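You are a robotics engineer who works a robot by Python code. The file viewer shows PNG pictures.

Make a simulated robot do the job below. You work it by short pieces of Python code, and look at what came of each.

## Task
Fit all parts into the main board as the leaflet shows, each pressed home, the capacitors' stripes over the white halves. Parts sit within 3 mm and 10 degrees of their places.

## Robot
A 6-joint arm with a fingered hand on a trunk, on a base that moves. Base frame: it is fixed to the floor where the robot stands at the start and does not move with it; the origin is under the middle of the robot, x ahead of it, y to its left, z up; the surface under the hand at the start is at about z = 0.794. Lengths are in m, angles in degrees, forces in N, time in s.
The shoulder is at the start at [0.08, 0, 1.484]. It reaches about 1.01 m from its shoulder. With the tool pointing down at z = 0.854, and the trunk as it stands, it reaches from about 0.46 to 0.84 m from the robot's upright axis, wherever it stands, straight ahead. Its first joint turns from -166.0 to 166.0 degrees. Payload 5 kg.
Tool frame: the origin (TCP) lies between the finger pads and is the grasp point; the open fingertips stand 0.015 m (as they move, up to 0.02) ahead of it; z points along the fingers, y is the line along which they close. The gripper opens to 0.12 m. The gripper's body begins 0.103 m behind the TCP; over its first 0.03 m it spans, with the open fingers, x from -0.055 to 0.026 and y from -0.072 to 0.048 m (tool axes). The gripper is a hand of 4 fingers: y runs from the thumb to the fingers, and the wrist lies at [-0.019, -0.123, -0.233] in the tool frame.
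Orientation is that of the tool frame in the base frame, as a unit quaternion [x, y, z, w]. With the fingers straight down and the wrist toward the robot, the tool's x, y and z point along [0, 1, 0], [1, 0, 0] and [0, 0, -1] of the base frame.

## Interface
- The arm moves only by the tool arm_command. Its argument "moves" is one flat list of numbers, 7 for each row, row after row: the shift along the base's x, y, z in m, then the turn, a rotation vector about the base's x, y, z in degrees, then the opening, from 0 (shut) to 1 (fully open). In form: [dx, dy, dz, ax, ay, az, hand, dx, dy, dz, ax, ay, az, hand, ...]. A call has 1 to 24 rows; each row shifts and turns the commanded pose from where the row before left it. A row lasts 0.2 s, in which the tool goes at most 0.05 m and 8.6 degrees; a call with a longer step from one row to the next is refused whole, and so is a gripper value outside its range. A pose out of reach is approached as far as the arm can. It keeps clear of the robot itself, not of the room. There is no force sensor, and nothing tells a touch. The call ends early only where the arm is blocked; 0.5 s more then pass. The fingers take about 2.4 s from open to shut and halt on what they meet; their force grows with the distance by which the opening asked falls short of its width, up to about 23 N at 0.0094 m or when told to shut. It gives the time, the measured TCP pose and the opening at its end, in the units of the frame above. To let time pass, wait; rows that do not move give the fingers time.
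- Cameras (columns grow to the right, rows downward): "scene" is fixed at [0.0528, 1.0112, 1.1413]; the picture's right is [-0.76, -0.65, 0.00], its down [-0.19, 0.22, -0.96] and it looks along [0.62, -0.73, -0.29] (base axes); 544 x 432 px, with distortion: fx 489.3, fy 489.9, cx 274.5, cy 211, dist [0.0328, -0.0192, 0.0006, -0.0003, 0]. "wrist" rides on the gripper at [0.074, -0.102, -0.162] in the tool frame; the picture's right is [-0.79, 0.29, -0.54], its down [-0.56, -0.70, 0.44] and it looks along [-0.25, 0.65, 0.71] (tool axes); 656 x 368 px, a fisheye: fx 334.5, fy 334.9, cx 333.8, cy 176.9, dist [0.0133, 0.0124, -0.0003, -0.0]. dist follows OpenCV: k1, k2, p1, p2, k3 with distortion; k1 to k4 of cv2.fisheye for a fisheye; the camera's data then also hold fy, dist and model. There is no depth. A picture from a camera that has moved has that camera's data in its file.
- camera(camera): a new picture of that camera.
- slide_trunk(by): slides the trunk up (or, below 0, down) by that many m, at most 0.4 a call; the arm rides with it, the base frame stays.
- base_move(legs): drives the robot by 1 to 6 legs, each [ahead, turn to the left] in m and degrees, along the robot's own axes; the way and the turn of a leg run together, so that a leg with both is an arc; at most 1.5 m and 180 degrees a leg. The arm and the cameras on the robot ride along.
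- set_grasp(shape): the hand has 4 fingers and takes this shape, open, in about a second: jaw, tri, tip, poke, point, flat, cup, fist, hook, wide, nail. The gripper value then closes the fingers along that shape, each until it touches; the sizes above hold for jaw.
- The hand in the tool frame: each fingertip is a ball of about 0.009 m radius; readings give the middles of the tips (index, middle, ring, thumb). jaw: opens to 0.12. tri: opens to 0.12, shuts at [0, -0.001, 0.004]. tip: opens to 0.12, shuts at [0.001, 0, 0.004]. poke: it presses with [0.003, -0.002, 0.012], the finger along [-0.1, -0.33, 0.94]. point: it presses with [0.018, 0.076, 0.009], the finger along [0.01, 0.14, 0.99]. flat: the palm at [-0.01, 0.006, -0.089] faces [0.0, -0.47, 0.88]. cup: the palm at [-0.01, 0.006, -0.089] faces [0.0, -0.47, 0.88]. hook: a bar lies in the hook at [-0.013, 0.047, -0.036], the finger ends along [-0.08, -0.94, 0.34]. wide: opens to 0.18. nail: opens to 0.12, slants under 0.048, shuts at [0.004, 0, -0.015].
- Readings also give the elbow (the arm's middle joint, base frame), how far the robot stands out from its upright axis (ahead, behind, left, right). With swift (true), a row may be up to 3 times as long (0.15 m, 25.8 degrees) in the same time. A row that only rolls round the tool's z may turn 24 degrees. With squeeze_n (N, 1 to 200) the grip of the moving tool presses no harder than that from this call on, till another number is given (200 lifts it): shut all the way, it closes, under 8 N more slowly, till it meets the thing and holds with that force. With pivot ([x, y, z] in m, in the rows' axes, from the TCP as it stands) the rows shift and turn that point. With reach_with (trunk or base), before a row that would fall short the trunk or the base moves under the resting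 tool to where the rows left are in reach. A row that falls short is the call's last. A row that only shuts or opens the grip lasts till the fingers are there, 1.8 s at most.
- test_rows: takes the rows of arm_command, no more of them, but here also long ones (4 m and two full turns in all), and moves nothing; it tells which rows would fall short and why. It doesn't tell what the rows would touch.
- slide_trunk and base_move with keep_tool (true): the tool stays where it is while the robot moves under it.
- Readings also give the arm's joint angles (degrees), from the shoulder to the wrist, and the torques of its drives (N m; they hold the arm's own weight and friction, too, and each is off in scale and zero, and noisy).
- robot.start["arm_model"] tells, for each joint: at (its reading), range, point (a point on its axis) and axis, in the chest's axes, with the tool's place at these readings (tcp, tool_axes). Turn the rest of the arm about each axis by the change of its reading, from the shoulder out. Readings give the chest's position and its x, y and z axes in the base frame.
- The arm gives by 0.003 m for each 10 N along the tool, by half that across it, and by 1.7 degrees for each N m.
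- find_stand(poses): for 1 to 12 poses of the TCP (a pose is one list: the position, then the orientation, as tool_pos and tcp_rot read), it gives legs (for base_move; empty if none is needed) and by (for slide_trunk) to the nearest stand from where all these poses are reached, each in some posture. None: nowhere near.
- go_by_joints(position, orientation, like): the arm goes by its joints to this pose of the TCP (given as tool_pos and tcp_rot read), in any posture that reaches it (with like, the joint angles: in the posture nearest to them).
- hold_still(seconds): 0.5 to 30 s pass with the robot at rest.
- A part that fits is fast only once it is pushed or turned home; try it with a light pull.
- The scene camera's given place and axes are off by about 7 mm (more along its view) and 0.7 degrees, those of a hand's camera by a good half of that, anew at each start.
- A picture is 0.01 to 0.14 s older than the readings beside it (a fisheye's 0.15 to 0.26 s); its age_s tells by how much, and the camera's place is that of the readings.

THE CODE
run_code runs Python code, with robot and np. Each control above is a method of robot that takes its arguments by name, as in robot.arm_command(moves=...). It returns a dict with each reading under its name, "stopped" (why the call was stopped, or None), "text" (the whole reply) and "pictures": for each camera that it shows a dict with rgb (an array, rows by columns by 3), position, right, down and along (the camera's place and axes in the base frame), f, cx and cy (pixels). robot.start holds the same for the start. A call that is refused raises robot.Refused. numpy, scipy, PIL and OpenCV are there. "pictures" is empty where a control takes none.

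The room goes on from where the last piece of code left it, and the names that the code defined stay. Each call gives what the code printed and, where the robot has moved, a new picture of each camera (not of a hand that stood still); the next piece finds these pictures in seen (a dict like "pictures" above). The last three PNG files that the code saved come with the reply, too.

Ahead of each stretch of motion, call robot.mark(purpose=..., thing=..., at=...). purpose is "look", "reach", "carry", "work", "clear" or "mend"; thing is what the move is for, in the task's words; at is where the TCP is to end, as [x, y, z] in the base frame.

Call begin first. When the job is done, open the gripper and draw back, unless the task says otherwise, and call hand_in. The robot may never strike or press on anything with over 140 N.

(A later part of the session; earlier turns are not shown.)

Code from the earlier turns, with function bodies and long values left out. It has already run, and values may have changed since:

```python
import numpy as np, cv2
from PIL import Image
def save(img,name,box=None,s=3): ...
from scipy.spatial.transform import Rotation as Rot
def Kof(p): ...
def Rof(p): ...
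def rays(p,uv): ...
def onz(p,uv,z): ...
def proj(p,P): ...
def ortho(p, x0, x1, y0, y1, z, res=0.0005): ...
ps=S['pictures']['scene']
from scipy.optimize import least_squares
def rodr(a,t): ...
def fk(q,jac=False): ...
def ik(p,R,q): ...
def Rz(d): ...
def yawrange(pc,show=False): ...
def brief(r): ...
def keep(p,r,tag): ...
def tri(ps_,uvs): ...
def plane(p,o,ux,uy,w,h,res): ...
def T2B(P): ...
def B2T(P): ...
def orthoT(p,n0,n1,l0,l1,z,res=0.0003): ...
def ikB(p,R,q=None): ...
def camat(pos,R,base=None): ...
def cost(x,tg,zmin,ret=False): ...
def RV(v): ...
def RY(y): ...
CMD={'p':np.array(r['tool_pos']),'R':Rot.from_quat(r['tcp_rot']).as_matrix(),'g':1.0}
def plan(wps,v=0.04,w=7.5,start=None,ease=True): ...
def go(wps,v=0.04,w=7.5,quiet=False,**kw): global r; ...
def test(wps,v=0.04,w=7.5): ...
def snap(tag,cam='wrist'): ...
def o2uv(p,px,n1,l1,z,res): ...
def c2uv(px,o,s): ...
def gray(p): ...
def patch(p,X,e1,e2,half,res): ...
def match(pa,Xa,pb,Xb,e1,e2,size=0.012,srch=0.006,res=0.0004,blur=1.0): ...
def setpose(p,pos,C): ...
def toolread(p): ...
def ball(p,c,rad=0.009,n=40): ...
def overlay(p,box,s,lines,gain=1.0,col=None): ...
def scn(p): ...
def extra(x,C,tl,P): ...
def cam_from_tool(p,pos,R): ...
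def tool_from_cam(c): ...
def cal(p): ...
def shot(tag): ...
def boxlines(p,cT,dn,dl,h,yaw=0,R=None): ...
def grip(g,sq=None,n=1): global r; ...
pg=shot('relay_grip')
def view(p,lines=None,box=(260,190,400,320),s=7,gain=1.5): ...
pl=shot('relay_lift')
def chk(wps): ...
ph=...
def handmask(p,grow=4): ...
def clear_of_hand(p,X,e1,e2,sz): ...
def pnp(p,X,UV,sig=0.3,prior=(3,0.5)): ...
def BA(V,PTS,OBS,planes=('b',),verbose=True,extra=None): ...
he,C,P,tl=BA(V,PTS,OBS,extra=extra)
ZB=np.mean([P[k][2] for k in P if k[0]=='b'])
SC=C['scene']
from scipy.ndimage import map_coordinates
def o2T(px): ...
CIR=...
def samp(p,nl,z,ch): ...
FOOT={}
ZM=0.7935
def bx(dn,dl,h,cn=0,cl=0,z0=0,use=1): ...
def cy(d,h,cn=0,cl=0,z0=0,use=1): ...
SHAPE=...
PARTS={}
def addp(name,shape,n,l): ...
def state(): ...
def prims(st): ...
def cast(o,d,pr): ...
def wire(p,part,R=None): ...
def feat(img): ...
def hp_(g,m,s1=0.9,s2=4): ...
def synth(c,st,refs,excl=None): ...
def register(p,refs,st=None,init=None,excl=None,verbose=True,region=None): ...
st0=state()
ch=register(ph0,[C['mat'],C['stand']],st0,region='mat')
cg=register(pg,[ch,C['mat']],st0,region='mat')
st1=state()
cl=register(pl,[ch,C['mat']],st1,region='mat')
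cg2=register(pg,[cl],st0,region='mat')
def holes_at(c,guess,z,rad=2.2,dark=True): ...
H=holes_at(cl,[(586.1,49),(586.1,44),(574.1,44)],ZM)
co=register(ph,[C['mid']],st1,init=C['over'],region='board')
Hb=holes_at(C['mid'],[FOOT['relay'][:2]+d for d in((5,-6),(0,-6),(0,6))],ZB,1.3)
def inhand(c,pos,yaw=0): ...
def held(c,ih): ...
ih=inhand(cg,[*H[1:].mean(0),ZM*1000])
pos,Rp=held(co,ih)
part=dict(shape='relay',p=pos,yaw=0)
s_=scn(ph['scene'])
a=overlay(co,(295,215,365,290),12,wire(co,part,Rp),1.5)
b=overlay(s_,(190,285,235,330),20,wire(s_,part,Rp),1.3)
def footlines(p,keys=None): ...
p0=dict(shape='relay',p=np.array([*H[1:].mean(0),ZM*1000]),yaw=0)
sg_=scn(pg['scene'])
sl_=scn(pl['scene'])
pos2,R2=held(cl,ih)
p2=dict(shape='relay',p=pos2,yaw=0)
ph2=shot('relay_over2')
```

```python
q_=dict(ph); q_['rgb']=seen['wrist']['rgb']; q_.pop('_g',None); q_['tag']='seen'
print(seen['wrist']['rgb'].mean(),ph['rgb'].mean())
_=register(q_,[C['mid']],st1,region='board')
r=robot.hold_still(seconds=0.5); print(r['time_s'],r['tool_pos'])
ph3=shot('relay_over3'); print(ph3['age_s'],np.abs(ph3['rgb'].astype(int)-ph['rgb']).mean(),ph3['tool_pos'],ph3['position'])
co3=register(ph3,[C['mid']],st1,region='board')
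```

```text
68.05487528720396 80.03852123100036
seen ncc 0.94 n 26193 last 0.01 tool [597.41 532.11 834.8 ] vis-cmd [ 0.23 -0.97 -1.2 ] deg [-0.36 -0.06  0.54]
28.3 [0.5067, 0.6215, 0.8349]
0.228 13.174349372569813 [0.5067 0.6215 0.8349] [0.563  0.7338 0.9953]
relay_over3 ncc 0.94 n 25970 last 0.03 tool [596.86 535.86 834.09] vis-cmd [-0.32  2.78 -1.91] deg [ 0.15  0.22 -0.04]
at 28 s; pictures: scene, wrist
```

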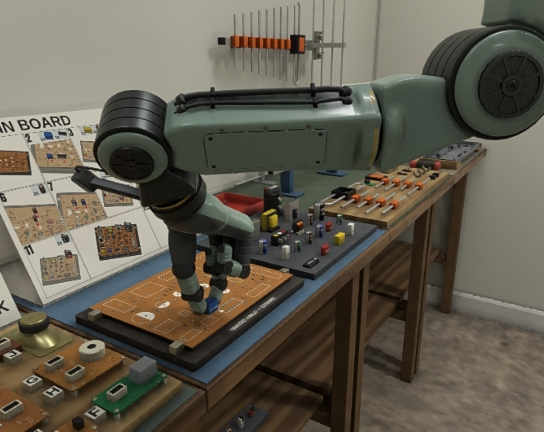

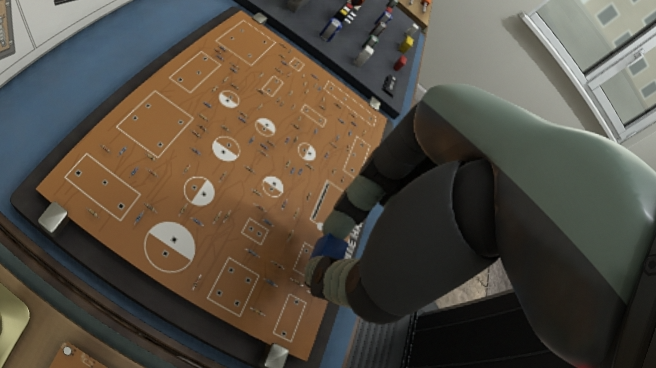

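```python
def shot(tag,wait=True):
    global r
    if wait: r=robot.hold_still(seconds=0.5)
    p=snap(tag); p['scene']=robot.camera(camera='scene')['pictures']['scene']; p['cmd']=(CMD['p'].copy(),CMD['R'].copy()); return p
SHAPE['relay']=[bx(19,15,15.3)]
def showheld(c,shape,pos,Rp,name='a.png',foot=None,wb=(290,205,375,295),gain=1.5,extra_=None):
    part=dict(shape=shape,p=pos,yaw=0); s_=scn(c['scene']); u=proj(s_,T2B((pos+[0,0,8])/1000))[0].round().astype(int)
    Lw=wire(c,part,Rp); Ls=wire(s_,part,Rp); Fw=footlines(c,[foot]) if foot else []; Fs=footlines(s_,[foot]) if foot else []
    s=900//(wb[3]-wb[1]); a=overlay(c,wb,s,Lw+Fw,gain,[(255,0,255)]*len(Lw)+[(0,255,0)]*len(Fw))
    hh=25 if shape not in('fly','tuner','trafo','hs','av','big') else 45
    b=overlay(s_,(u[0]-hh,u[1]-hh,u[0]+hh,u[1]+hh),450//hh,Ls+Fs,1.3,[(255,0,255)]*len(Ls)+[(0,255,0)]*len(Fs))
    h=min(a.shape[0],b.shape[0]); Image.fromarray(np.hstack([a[:h],b[:h]])).save(name)
pos,Rp=held(co3,ih); print('now',pos.round(2),np.degrees(Rot.from_matrix(Rp@Rz(90)).as_rotvec()).round(2),FOOT['relay'][:2])
showheld(co3,'relay',pos,Rp,foot='relay')
```

```text
now [596.64 537.01 819.5 ] [0.23 0.5  0.05] [598.29017774 536.86801408]
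at 28 s; pictures: a.png
```

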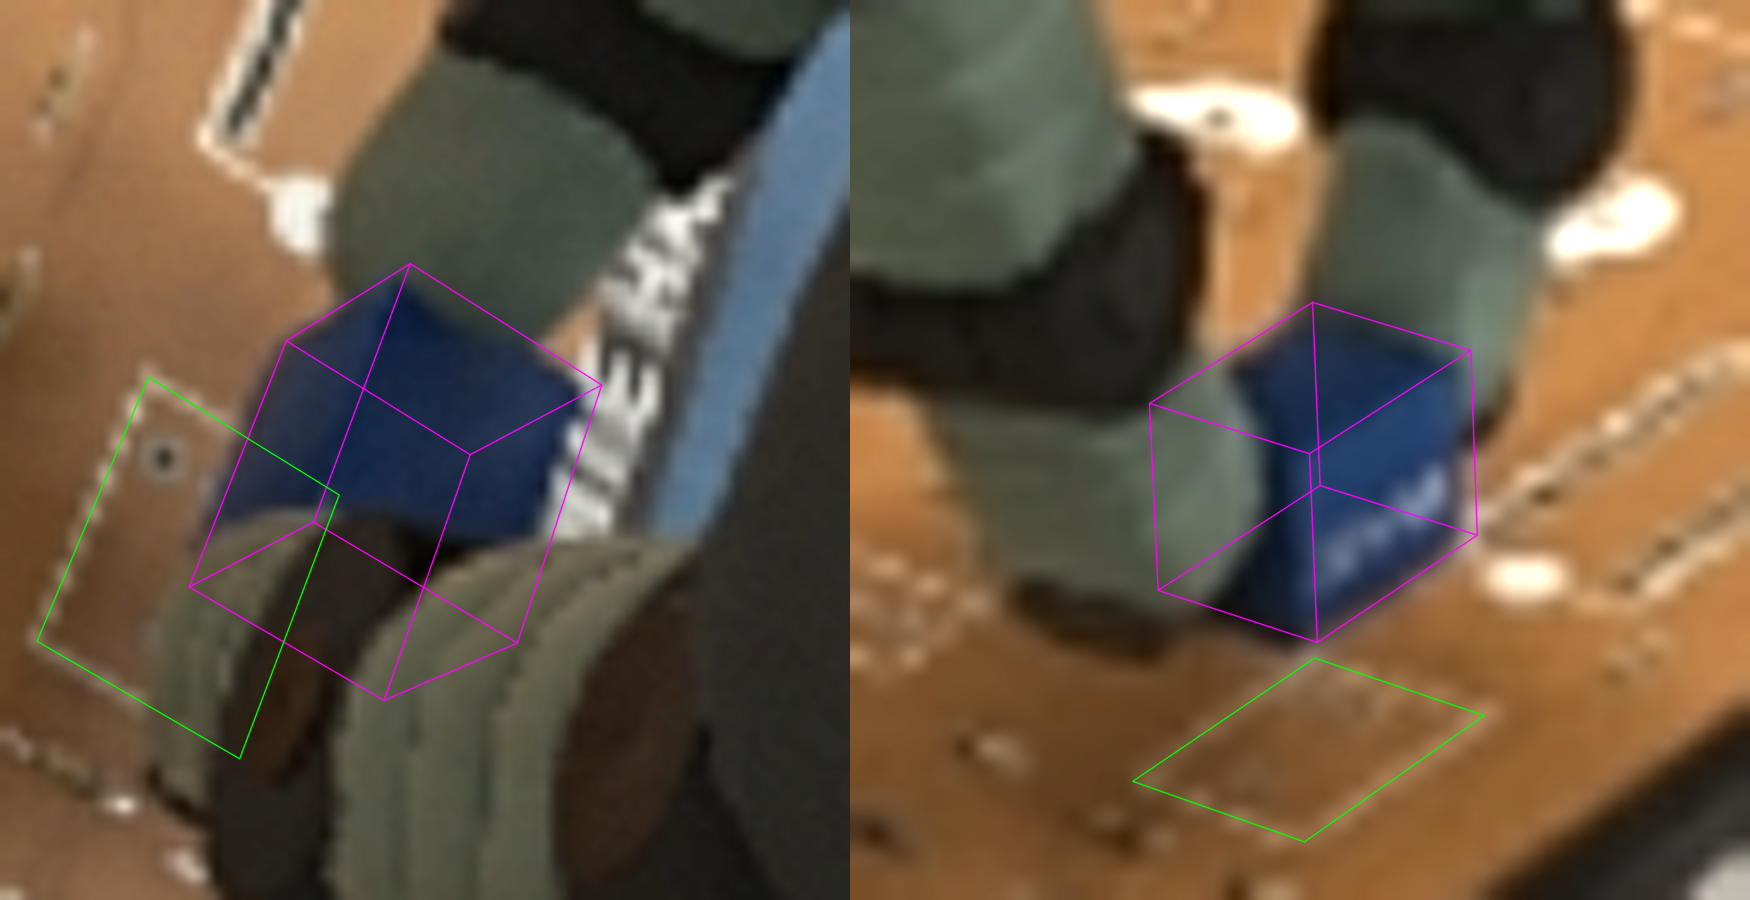

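```python
def rel(dmm,rv=(0,0,0),g=None,v=0.006,quiet=True,**kw):
    return go([(B2T(CMD['p'])+np.array(dmm)/1000,Rot.from_rotvec(np.radians(T2B(rv))).as_matrix()@CMD['R'],CMD['g'] if g is None else g,v)],quiet=quiet,**kw)
ih=(ih[0]+co3['tR'].T@np.array([0.55,1.25,-0.45]),ih[1]); pos,Rp=held(co3,ih)
tgt=np.array([598.33,536.9,ZB*1000])
rel(tgt+[0,0,6]-pos,quiet=False); p=shot('relay_6'); c6=register(p,[co3,C['mid']],st1,region='board')
pos,Rp=held(c6,ih); print('off',(pos-tgt).round(2),np.degrees(Rot.from_matrix(Rp@Rz(90)).as_rotvec()).round(2))
showheld(c6,'relay',pos,Rp,foot='relay')
```

```text
t 28.9 T [0.5983 0.534  0.8248] err mm [-0.   2.3 -1.5] deg [ 0.11 -0.01  0.24] w 0.0179 tau [1.27, 16.85, -3.09, 10.14, -0.95, -0.44, 0.2]
relay_6 ncc 0.99 n 26923 last 0.01 tool [597.98 534.95 825.52] vis-cmd [-0.35  3.24 -0.81] deg [ 0.18  0.21 -0.01]
off [-0.03  0.46  7.1 ] [0.26 0.49 0.09]
at 29 s; pictures: scene, wrist, a.png
```

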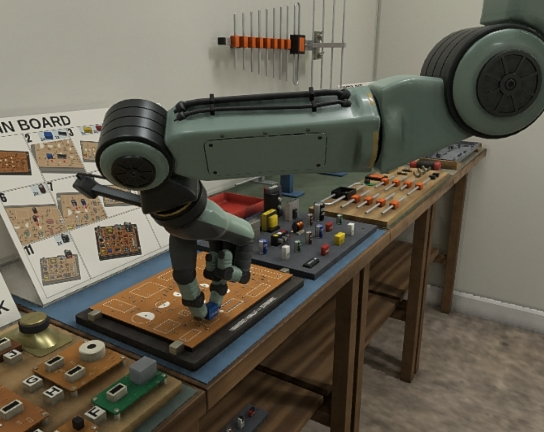

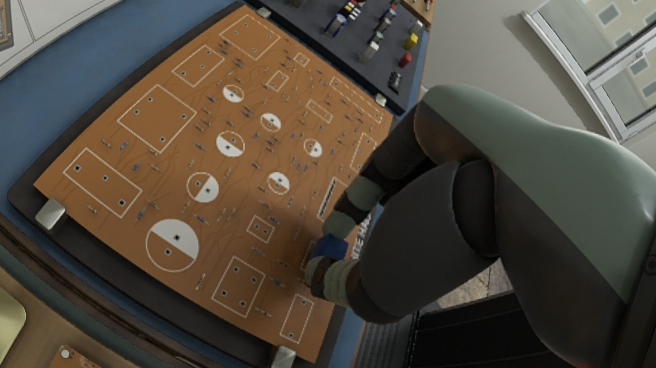

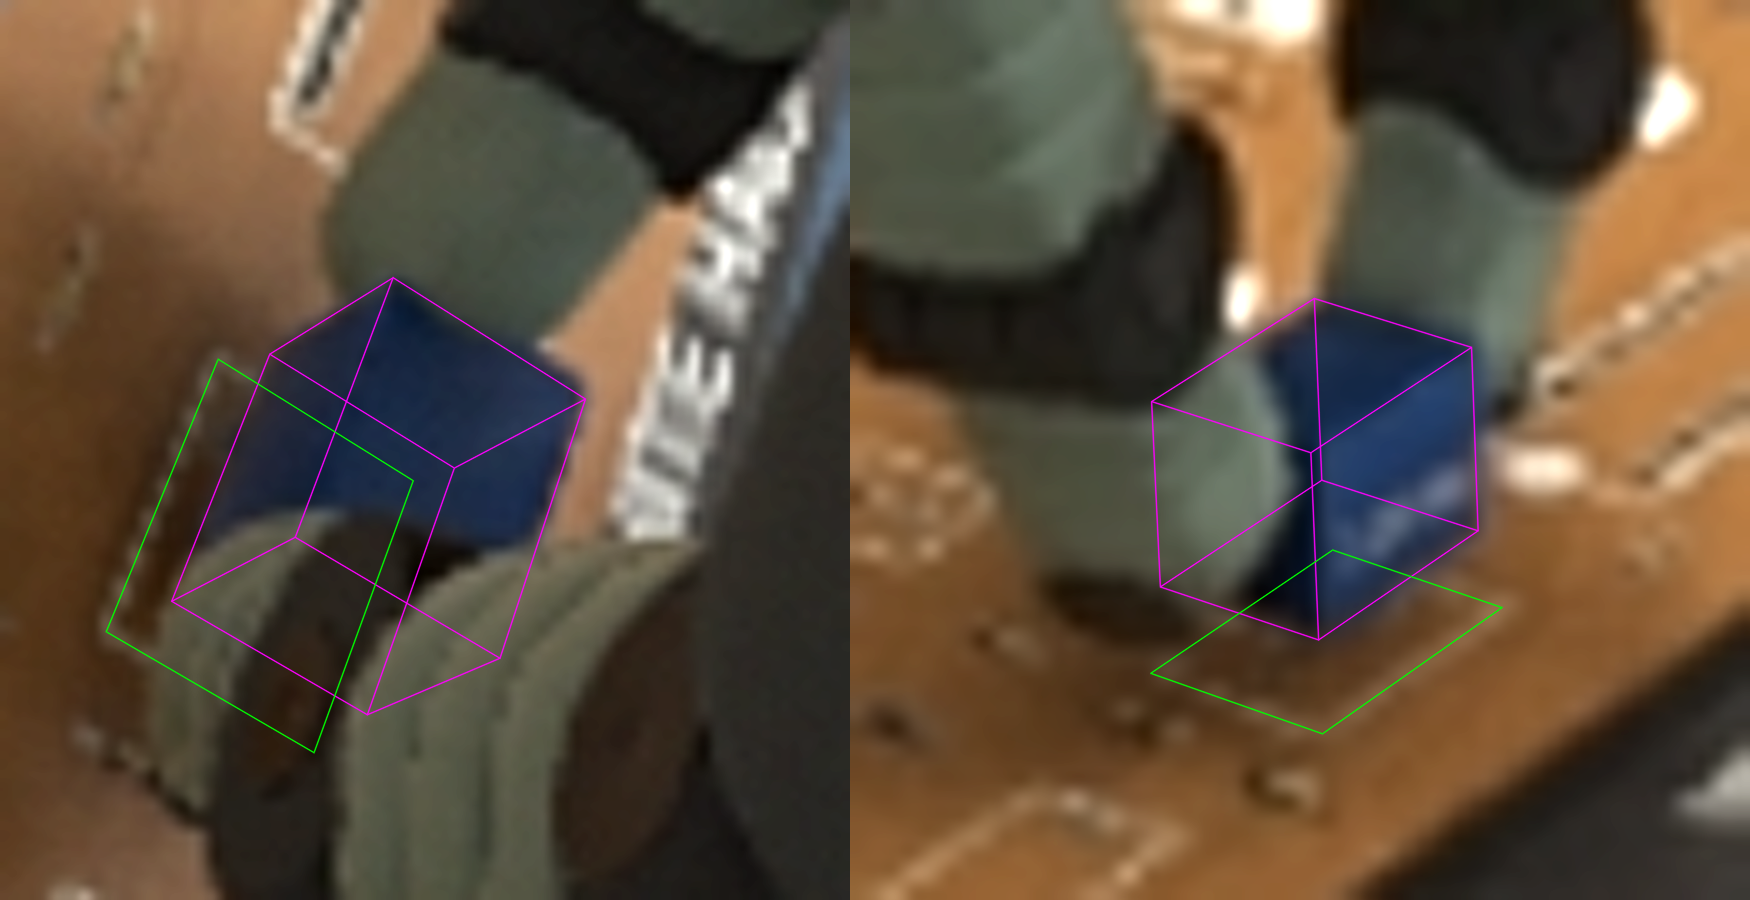

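```python
robot.mark(purpose='work',thing='blue relay',at=[float(x) for x in T2B((0.598,0.535,0.818))])
rel([0,-0.45,-6.1],v=0.003,quiet=False); p=shot('relay_1'); c1=register(p,[c6,C['mid']],st1,region='board')
pos,Rp=held(c1,ih); print('off',(pos-tgt).round(2),np.degrees(Rot.from_matrix(Rp@Rz(90)).as_rotvec()).round(2),r['fingertips'],r['joint torques'])
showheld(c1,'relay',pos,Rp,foot='relay')
```

```text
t 30.3 T [0.5993 0.5332 0.8219] err mm [1.  2.  1.7] deg [-0.01 -0.11  0.12] w 0.0179 tau [2.07, 14.65, -2.44, 7.54, -0.61, -0.32, 0.07]
relay_1 ncc 0.99 n 27235 last 0.02 tool [598.33 534.7  821.96] vis-cmd [0.   3.44 1.73] deg [0.25 0.09 0.  ]
off [0.36 0.23 3.54] [0.32 0.37 0.1 ] [[0.0023, 0.0149, 0.0043], [-0.0109, -0.0027, -0.069], [-0.0334, -0.005, -0.0781], [0.0006, -0.0187, 0.0031]] [2.54, 14.98, -2.8, 8.26, -0.66, -0.37, 0.12]
at 31 s; pictures: scene, wrist, a.png
```

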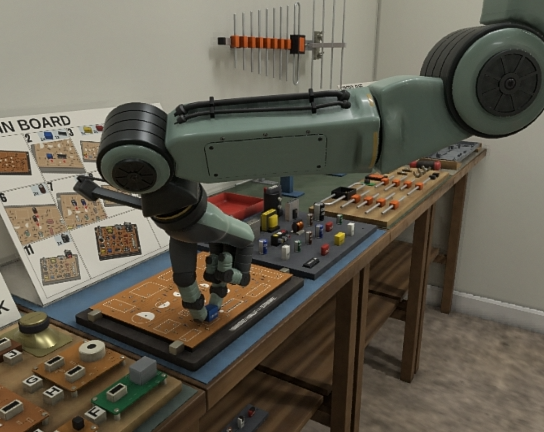

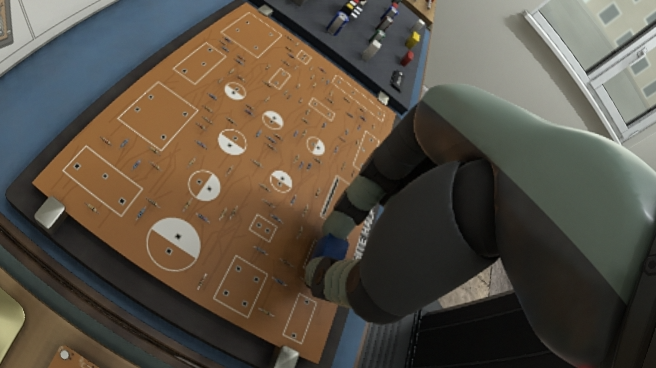

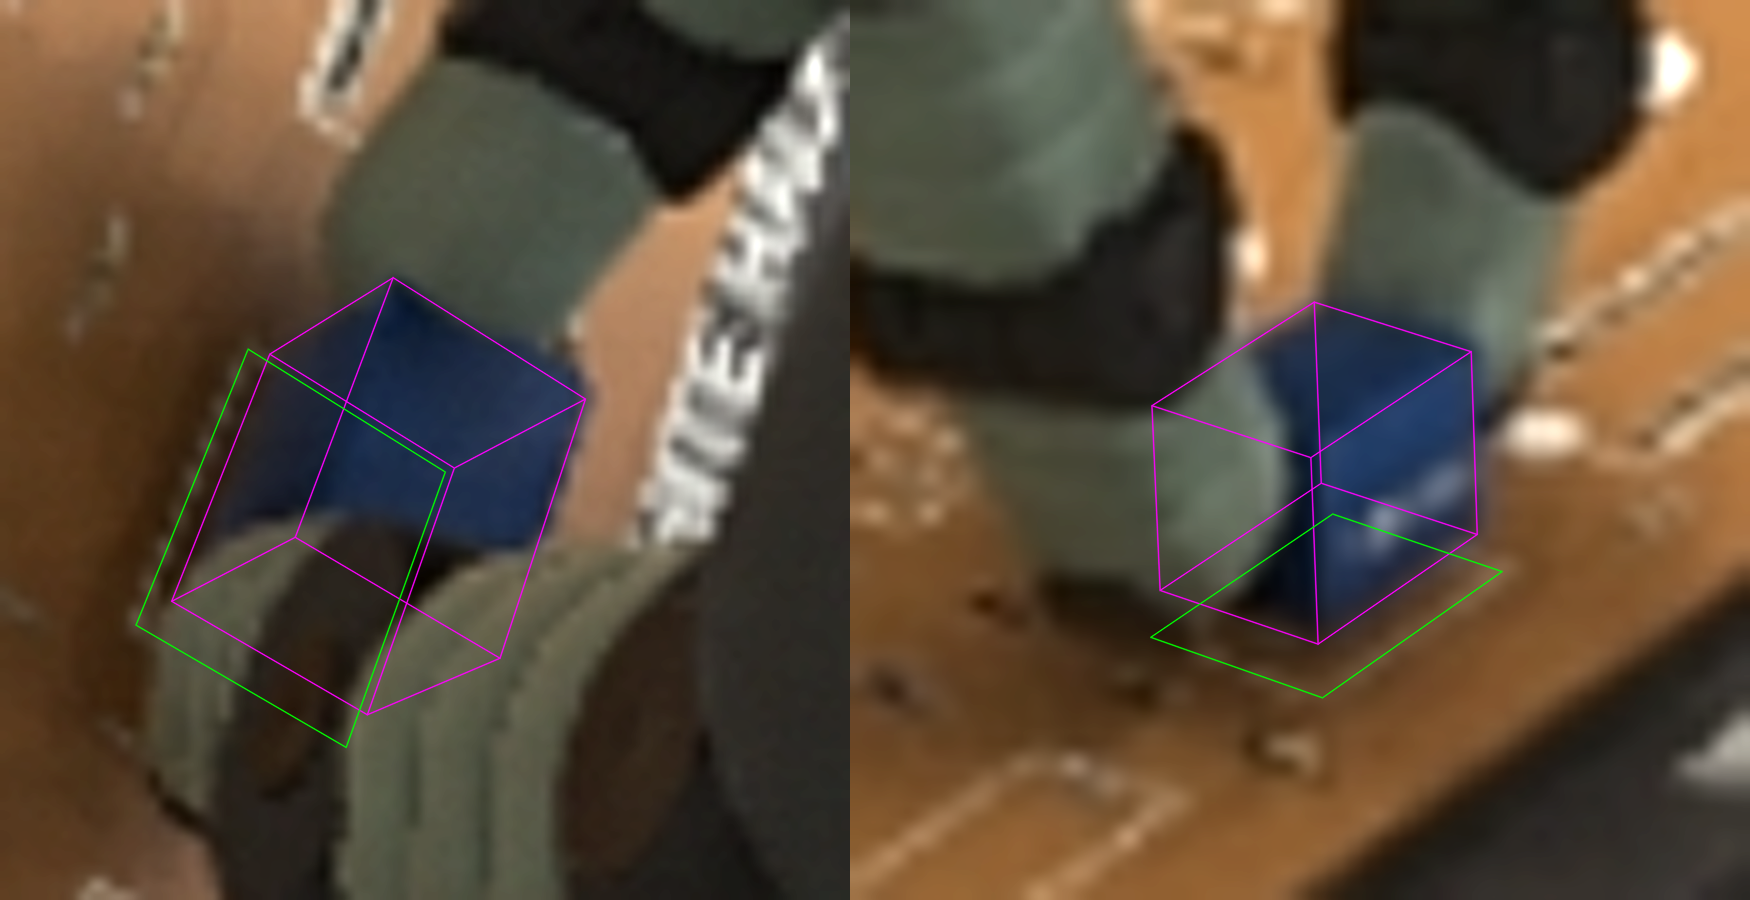

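```python
def enh(p,box,s,g=2.5,gam=0.8):
    img=p['rgb'][box[1]:box[3],box[0]:box[2]].astype(np.float32); img=cv2.resize(img,None,fx=s,fy=s,interpolation=cv2.INTER_CUBIC)
    return np.clip(255*(np.clip(img,0,255)*g/255)**gam,0,255).astype(np.uint8)
Image.fromarray(np.hstack([enh(c6,(298,220,360,285),13),enh(c1,(298,220,360,285),13)])).save('a.png')
Image.fromarray(np.hstack([enh(c6['scene'],(192,292,230,330),21,1.8),enh(c1['scene'],(192,292,230,330),21,1.8)])).save('b.png')
```

```text
at 31 s; pictures: a.png, b.png
```

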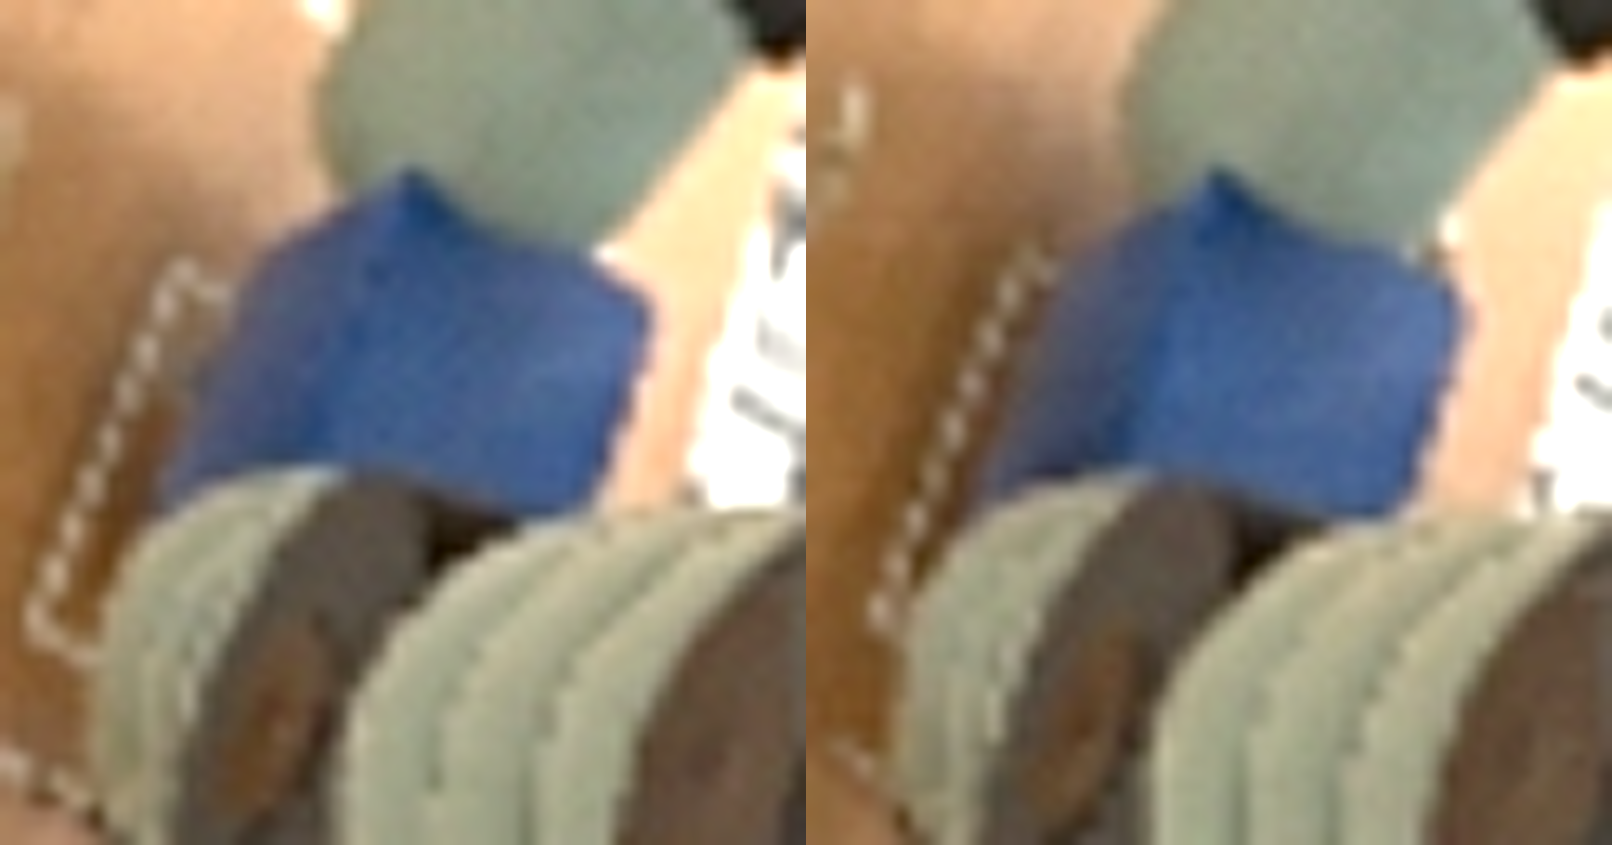

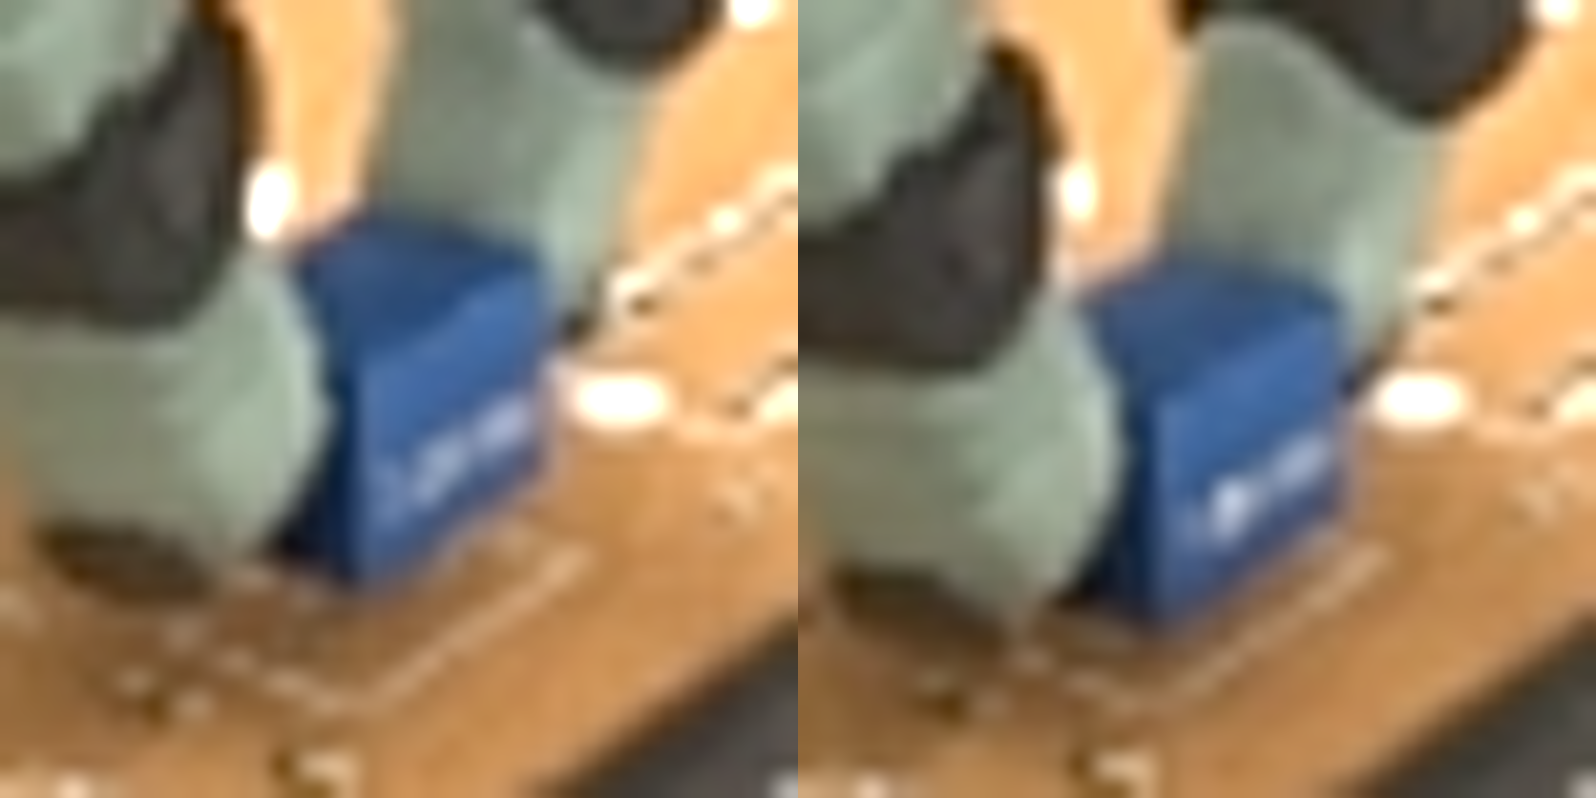

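```python
def ratio(p,box,s,ref=ps):
    a=p['rgb'][box[1]:box[3],box[0]:box[2]].astype(np.float32)+5; b=ref['rgb'][box[1]:box[3],box[0]:box[2]].astype(np.float32)+5
    return np.clip(cv2.resize(a/b,None,fx=s,fy=s,interpolation=cv2.INTER_CUBIC)*170,0,255).astype(np.uint8)
bx_=(195,300,225,328)
Image.fromarray(np.vstack([np.hstack([enh(q,bx_,18,1.6,1) for q in(ph['scene'],ph3['scene'],c6['scene'])]),np.hstack([ratio(q,bx_,18) for q in(ph['scene'],ph3['scene'],c6['scene'])])])).save('a.png')
Image.fromarray(np.hstack([enh(pl['scene'],(350,192,375,217),28,1.3,1),ratio(pl['scene'],(350,192,375,217),28)])).save('b.png')
Image.fromarray(np.hstack([enh(ph3,(60,150,145,230),10,1.4,1),enh(ph3,(200,255,285,335),10,1.8,1)])).save('c.png')
```

```text
at 31 s; pictures: a.png, b.png, c.png
```

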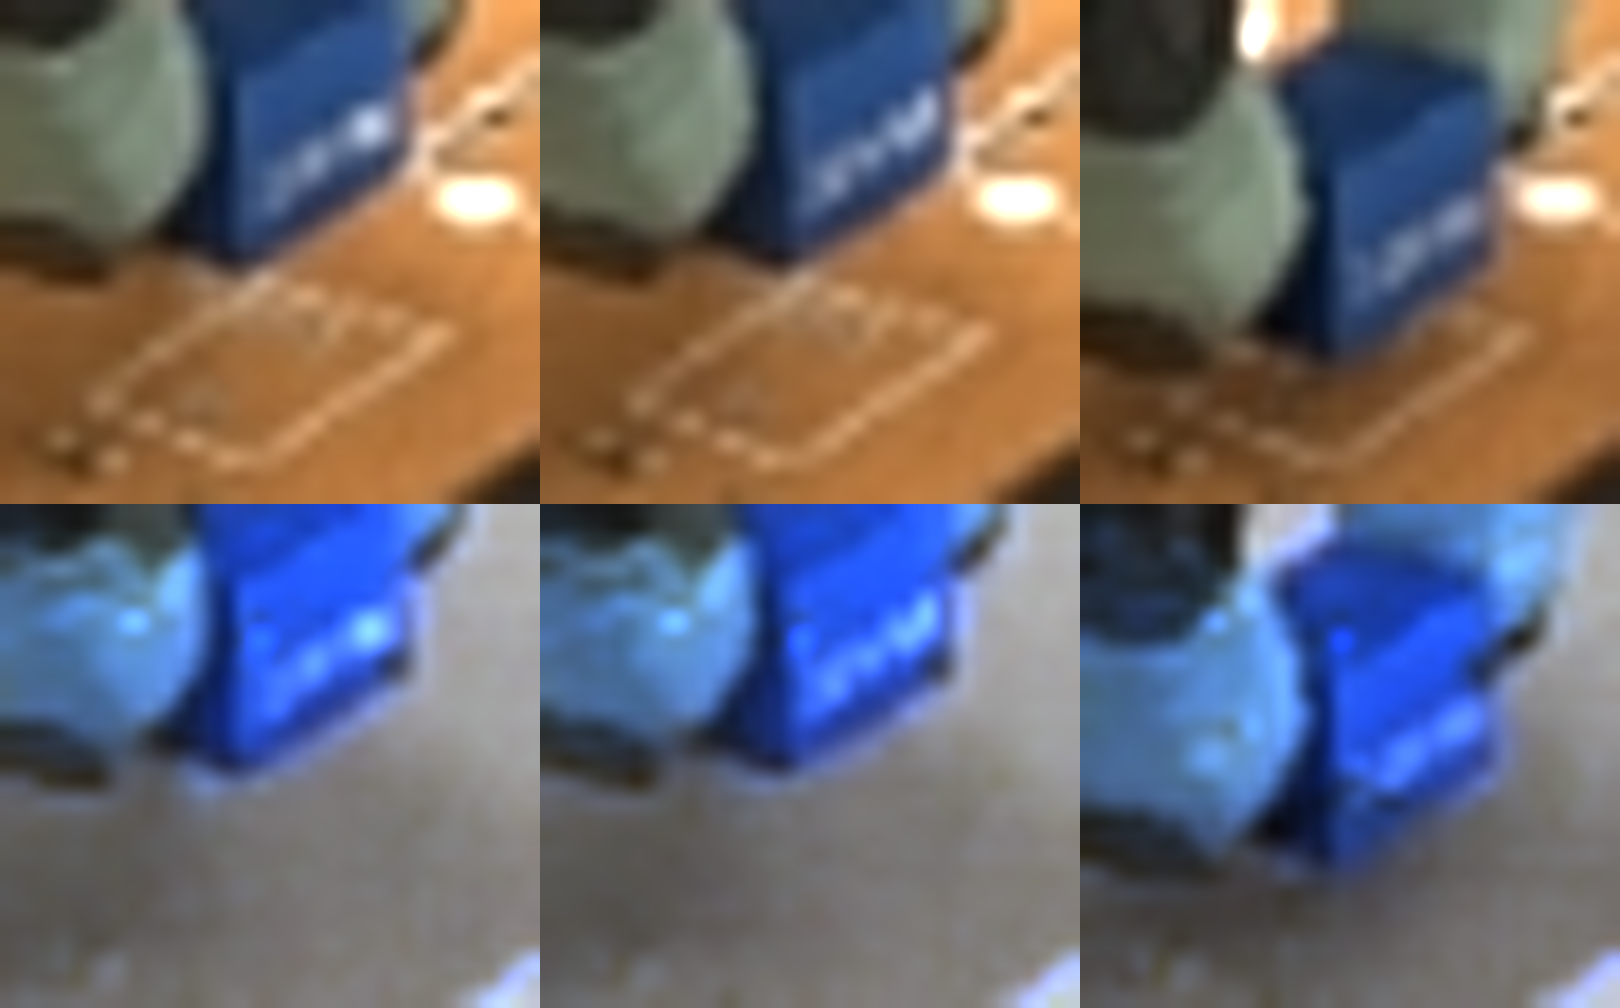

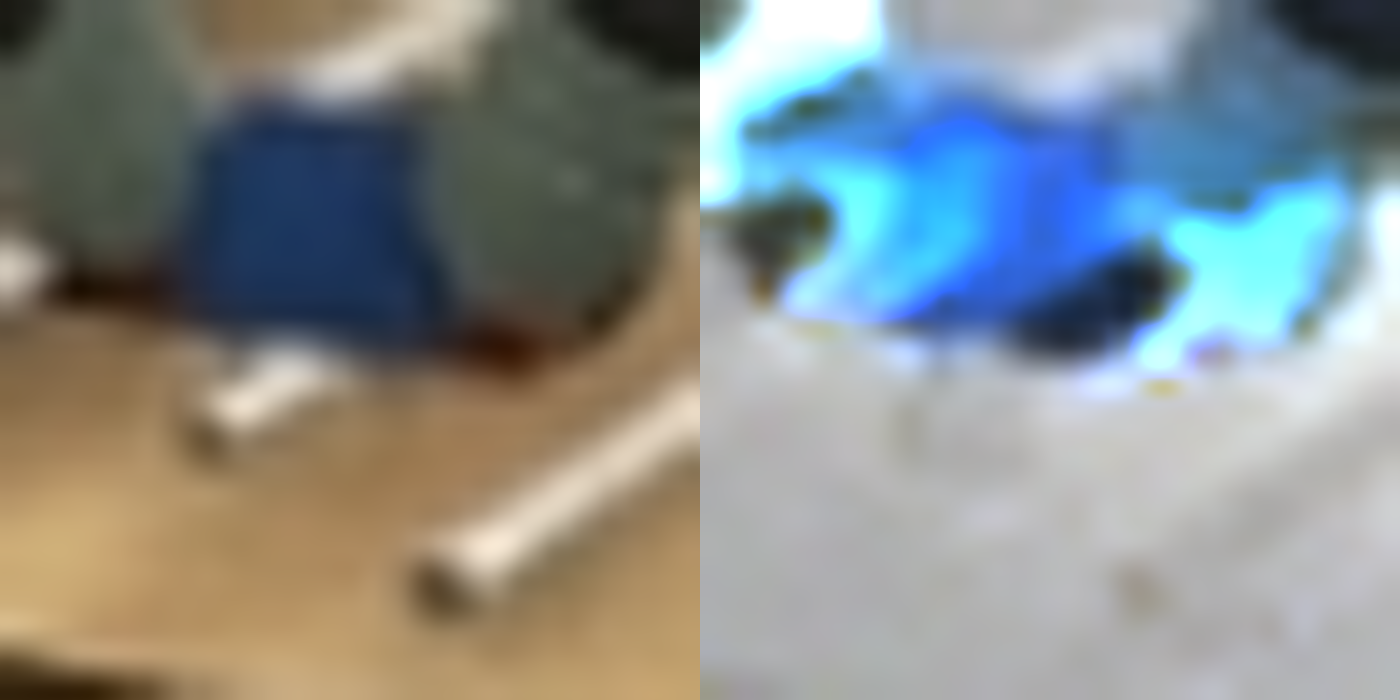

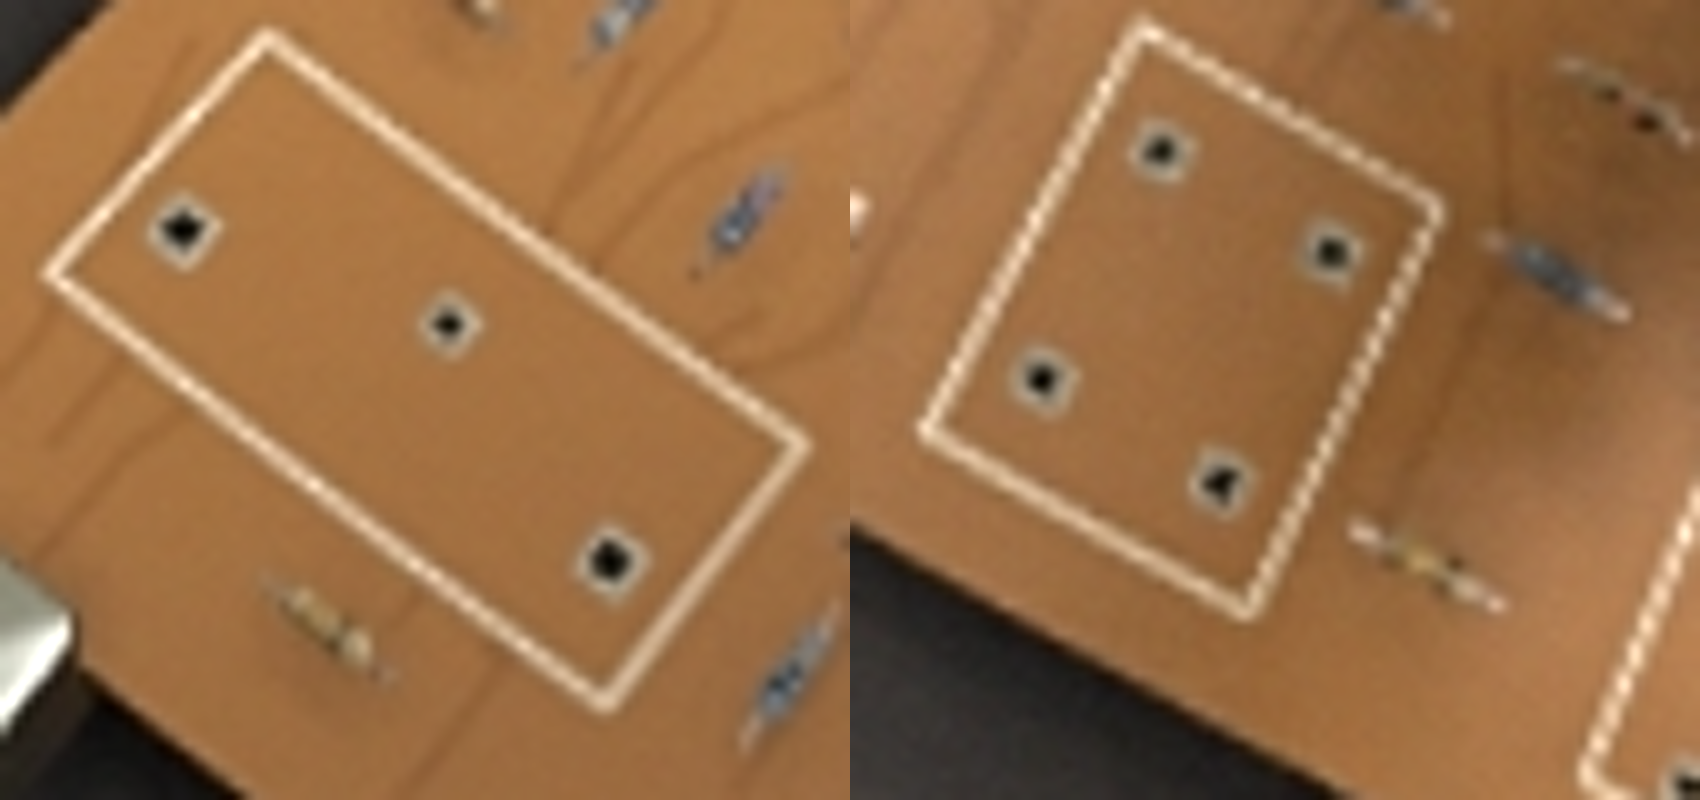

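```python
EXTRA_EDGES={}
def model_edges(shape,oc,dims=None,step=1.0):
    P_=[];T_=[]
    for q in (dims or SHAPE[shape]):
        if not q[7]: continue
        cn,cl,z0,z1,dn,dl=q[1:7]
        if q[0]=='b':
            cs=[np.array([cn+a*dn/2,cl+b*dl/2]) for a,b in((1,1),(1,-1),(-1,-1),(-1,1))]; segs=[]
            for i in range(4):
                a,b=cs[i],cs[(i+1)%4]; segs+=[(np.r_[a,z0],np.r_[b,z0]),(np.r_[a,z1],np.r_[b,z1])]
                if shape!='red': segs.append((np.r_[a,z0],np.r_[a,z1]))
            for a,b in segs:
                L=np.linalg.norm(b-a); t=np.linspace(1.2/L,1-1.2/L,max(2,int(round(L))))
                P_.append(a+t[:,None]*(b-a)); T_.append(np.tile((b-a)/L,(len(t),1)))
        else:
            t=np.linspace(0,2*np.pi,int(3*round(dn)),endpoint=False); u=np.c_[np.cos(t),np.sin(t),0*t]; tg=np.c_[-np.sin(t),np.cos(t),0*t]
            for z in(z0,z1): P_.append([cn,cl,z]+u*dn/2); T_.append(tg)
            v=oc[:2]-[cn,cl]; a0=np.arctan2(v[1],v[0]); da=np.arccos(min(1,dn/2/np.linalg.norm(v)))
            for a in(a0+da,a0-da):
                zz=np.linspace(z0+1.5,z1-1.5,int(round(z1-z0))); P_.append(np.c_[np.full(len(zz),cn+dn/2*np.cos(a)),np.full(len(zz),cl+dn/2*np.sin(a)),zz]); T_.append(np.tile([0,0,1.],(len(zz),1)))
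    for a,b in EXTRA_EDGES.get(shape,[]): P_.append(a); T_.append(b)
    return np.vstack(P_),np.vstack(T_)
def finger_caps(c):
    t=np.array(c['tips'])*1000; a=t[0]; b=t[3]; out=[]
    for ch_ in ([(a,9.5),(a+[0,11,-20],9.5),(a+[0,19,-45],10),(np.array([3,35,-100.]),11)],[(b,10.5),(b+[0,-10,-20],12),(b+[0,-20,-52],12.5),(np.array([0,-45,-100.]),19)]):
        for (u,ru),(v,rv) in zip(ch_[:-1],ch_[1:]):
            for s in np.linspace(0,1,7): out.append((c['tp']+c['tR']@(u+(v-u)*s),ru+(rv-ru)*s))
    for k in(1,2):
        for d in([0,0,0],[0,8,14],[0,22,14],[0,34,10]): out.append((c['tp']+c['tR']@(t[k]+d),10))
    return np.array([o[0] for o in out]),np.array([o[1] for o in out])
def visible(o,X,fc,others):
    d=X-o; D=np.linalg.norm(d,axis=1); d=d/D[:,None]; ok=np.ones(len(X),bool)
    if fc is not None:
        v=fc[0]-o; t=np.minimum(d@v.T,D[:,None]); dist=np.sqrt(np.maximum((v*v).sum(1)[None]-2*t*(d@v.T)+t*t,0)); ok&=(dist>fc[1][None]+0.3).all(1)
    if others: T,I=cast(o,d,others); ok&=T>D-1.5
    return ok
def fitpart(views,shape,pos,Rp,sig=(1.5,1.5,1.0,3,3,3),frame=np.eye(3),name=None,dims=None,verbose=True,rng=(2.5,2.5,1.5,1.5,1.2)):
    """views: (camera, finger spheres or None, state). x = shift and turn in 'frame' about the part's middle"""
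    sh=dims or SHAPE[shape]; mid=np.array([0,0,max(q[4] for q in sh)*0.6]); x=np.zeros(6)
    def pose(x):
        R=Rot.from_rotvec(np.radians(frame@x[3:])).as_matrix()@Rp; return pos+Rp@mid+frame@x[:3]-R@mid,R
    own=[('s',(q[0],q[1],q[2],q[3]+.15,q[4]-.15,q[5]-.3,q[6]-.3,1),0) for q in sh]
    for rg in rng:
        p_,R_=pose(x); data=[]
        for c,fc,st in views:
            o=B2T(c['position'])*1000; oc=R_.T@(o-p_); Pm,Tm=model_edges(shape,oc,sh)
            d=Pm-oc; D=np.linalg.norm(d,axis=1); T,I=cast(oc,d/D[:,None],own); ok=T>D-0.05
            X=p_+Pm@R_.T; ok&=visible(o,X,fc,[q for q in prims(st) if q[0] in PARTS and q[0]!=name] if st else None)
            Pm,Tm,X=Pm[ok],Tm[ok],X[ok]
            if len(Pm)<3: continue
            u=proj(c,T2B(X/1000)); tg=proj(c,T2B((X+0.1*Tm@R_.T)/1000))-u; ln=np.linalg.norm(tg,axis=1); tg/=ln[:,None]; nr=np.c_[-tg[:,1],tg[:,0]]
            ss=np.arange(-rg-0.5,rg+0.51,0.1); G=np.sqrt(c['rgb'].astype(np.float32)+8); prof=0
            for tt in(-1,0,1):
                q=u[:,None]+nr[:,None]*ss[None,:,None]+tg[:,None]*tt*0.8
                prof=prof+cv2.remap(G,q[...,0].astype(np.float32),q[...,1].astype(np.float32),cv2.INTER_CUBIC)/3
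            g=np.linalg.norm(prof[:,10:]-prof[:,:-10],axis=2); s2=ss[5:-5]; j=(g*np.exp(-0.5*(s2/(rg*1.2))**2)).argmax(1)
            for _ in range(6):
                ar=np.arange(len(j)); jl=np.maximum(j-1,0); jr=np.minimum(j+1,len(s2)-1); j=np.where(g[ar,jl]>g[ar,j],jl,np.where(g[ar,jr]>g[ar,j],jr,j))
            gm=g[np.arange(len(j)),j]; w=np.clip((gm-0.35)/1.2,0,1)*(j>0)*(j<len(s2)-1)*np.sqrt(np.minimum(ln*10,1.3)/2.5)
            data.append((c,Pm,u+nr*s2[j][:,None],nr,w))
        def f(x):
            p_,R_=pose(x); res=[]
            for c,Pm,ut,nr,w in data:
                e=((proj(c,T2B((p_+Pm@R_.T)/1000))-ut)*nr).sum(1)/0.4; res.append(w*np.sign(e)*np.sqrt(2*np.log1p(e*e/2)))
            return np.concatenate(res+[x/np.array(sig)])
        s=least_squares(f,x,diff_step=None); x=s.x
    cov=np.linalg.inv(s.jac.T@s.jac)
    if verbose: print('fit',x.round(2),'+-',np.sqrt(np.diag(cov)).round(2),'n',[int((d[4]>0.1).sum()) for d in data],'cost %.1f'%s.cost)
    return pose(x)+(s.cost/sum((d[4]**2).sum() for d in data),)
def heldviews(c,scene=True):
    fc=finger_caps(c); return [(c,fc,c['state'])]+([(scn(c['scene']),fc,c['state'])] if scene else [])
for dn,dl,h in((19,15,15.3),(20,15,15.3),(19,15.5,15.3),(20,15,16),(19,15,16),(19,15.5,16),(19,15,15)):
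    o=fitpart([(ch,finger_caps(ch),None),(C['mat'],None,None),(SC,None,None)],'relay',np.array([579.55,43.82,ZM*1000]),np.eye(3),sig=(1,1,.2,.1,.1,.3),dims=[bx(dn,dl,h)],verbose=False); print(dn,dl,h,o[0].round(2),round(o[2],3))
for c in(co3,c6,c1):
    pos,Rp=held(c,ih); o=fitpart(heldviews(c),'relay',pos,Rp,frame=c['tR']); print((o[0]-tgt).round(2),'pin tips',(o[0]+o[1]@[0,0,-4.5]-tgt).round(2),np.degrees(Rot.from_matrix(o[1]@Rz(90)).as_rotvec()).round(1))
showheld(c1,'relay',o[0],o[1],foot='relay')
```

```text
19 15 15.3 [580.25  43.51 793.38] 0.359
20 15 15.3 [580.11  43.55 793.44] 0.243
19 15.5 15.3 [580.25  43.38 793.37] 0.419
20 15 16 [580.04  43.69 793.32] 0.252
19 15 16 [580.1   43.63 793.24] 0.358
19 15.5 16 [580.12  43.48 793.23] 0.433
19 15 15 [580.32  43.43 793.43] 0.371
fit [ 0.    0.47  0.02  0.95 -0.2   0.66] +- [0.09 0.24 0.17 1.44 0.67 0.89] n [54, 84] cost 9.3
[-1.17  1.04 15.65] pin tips [-1.23  1.13 11.15] [ 1.2  0.7 -0.6]
fit [-0.    0.92  0.1   0.7  -0.99  1.68] +- [0.09 0.24 0.17 1.51 0.84 0.87] n [49, 74] cost 7.0
[-0.18 -0.34  7.  ] pin tips [-0.29 -0.26  2.5 ] [ 1.   1.5 -1.6]
fit [ 0.5   1.55 -0.33  0.1   4.18  0.72] +- [0.1  0.19 0.21 1.4  0.96 0.58] n [60, 72] cost 15.5
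[ 1.54 -1.3   3.88] pin tips [ 1.84 -1.26 -0.61] [ 0.4 -3.8 -0.6]
at 31 s; pictures: a.png
```

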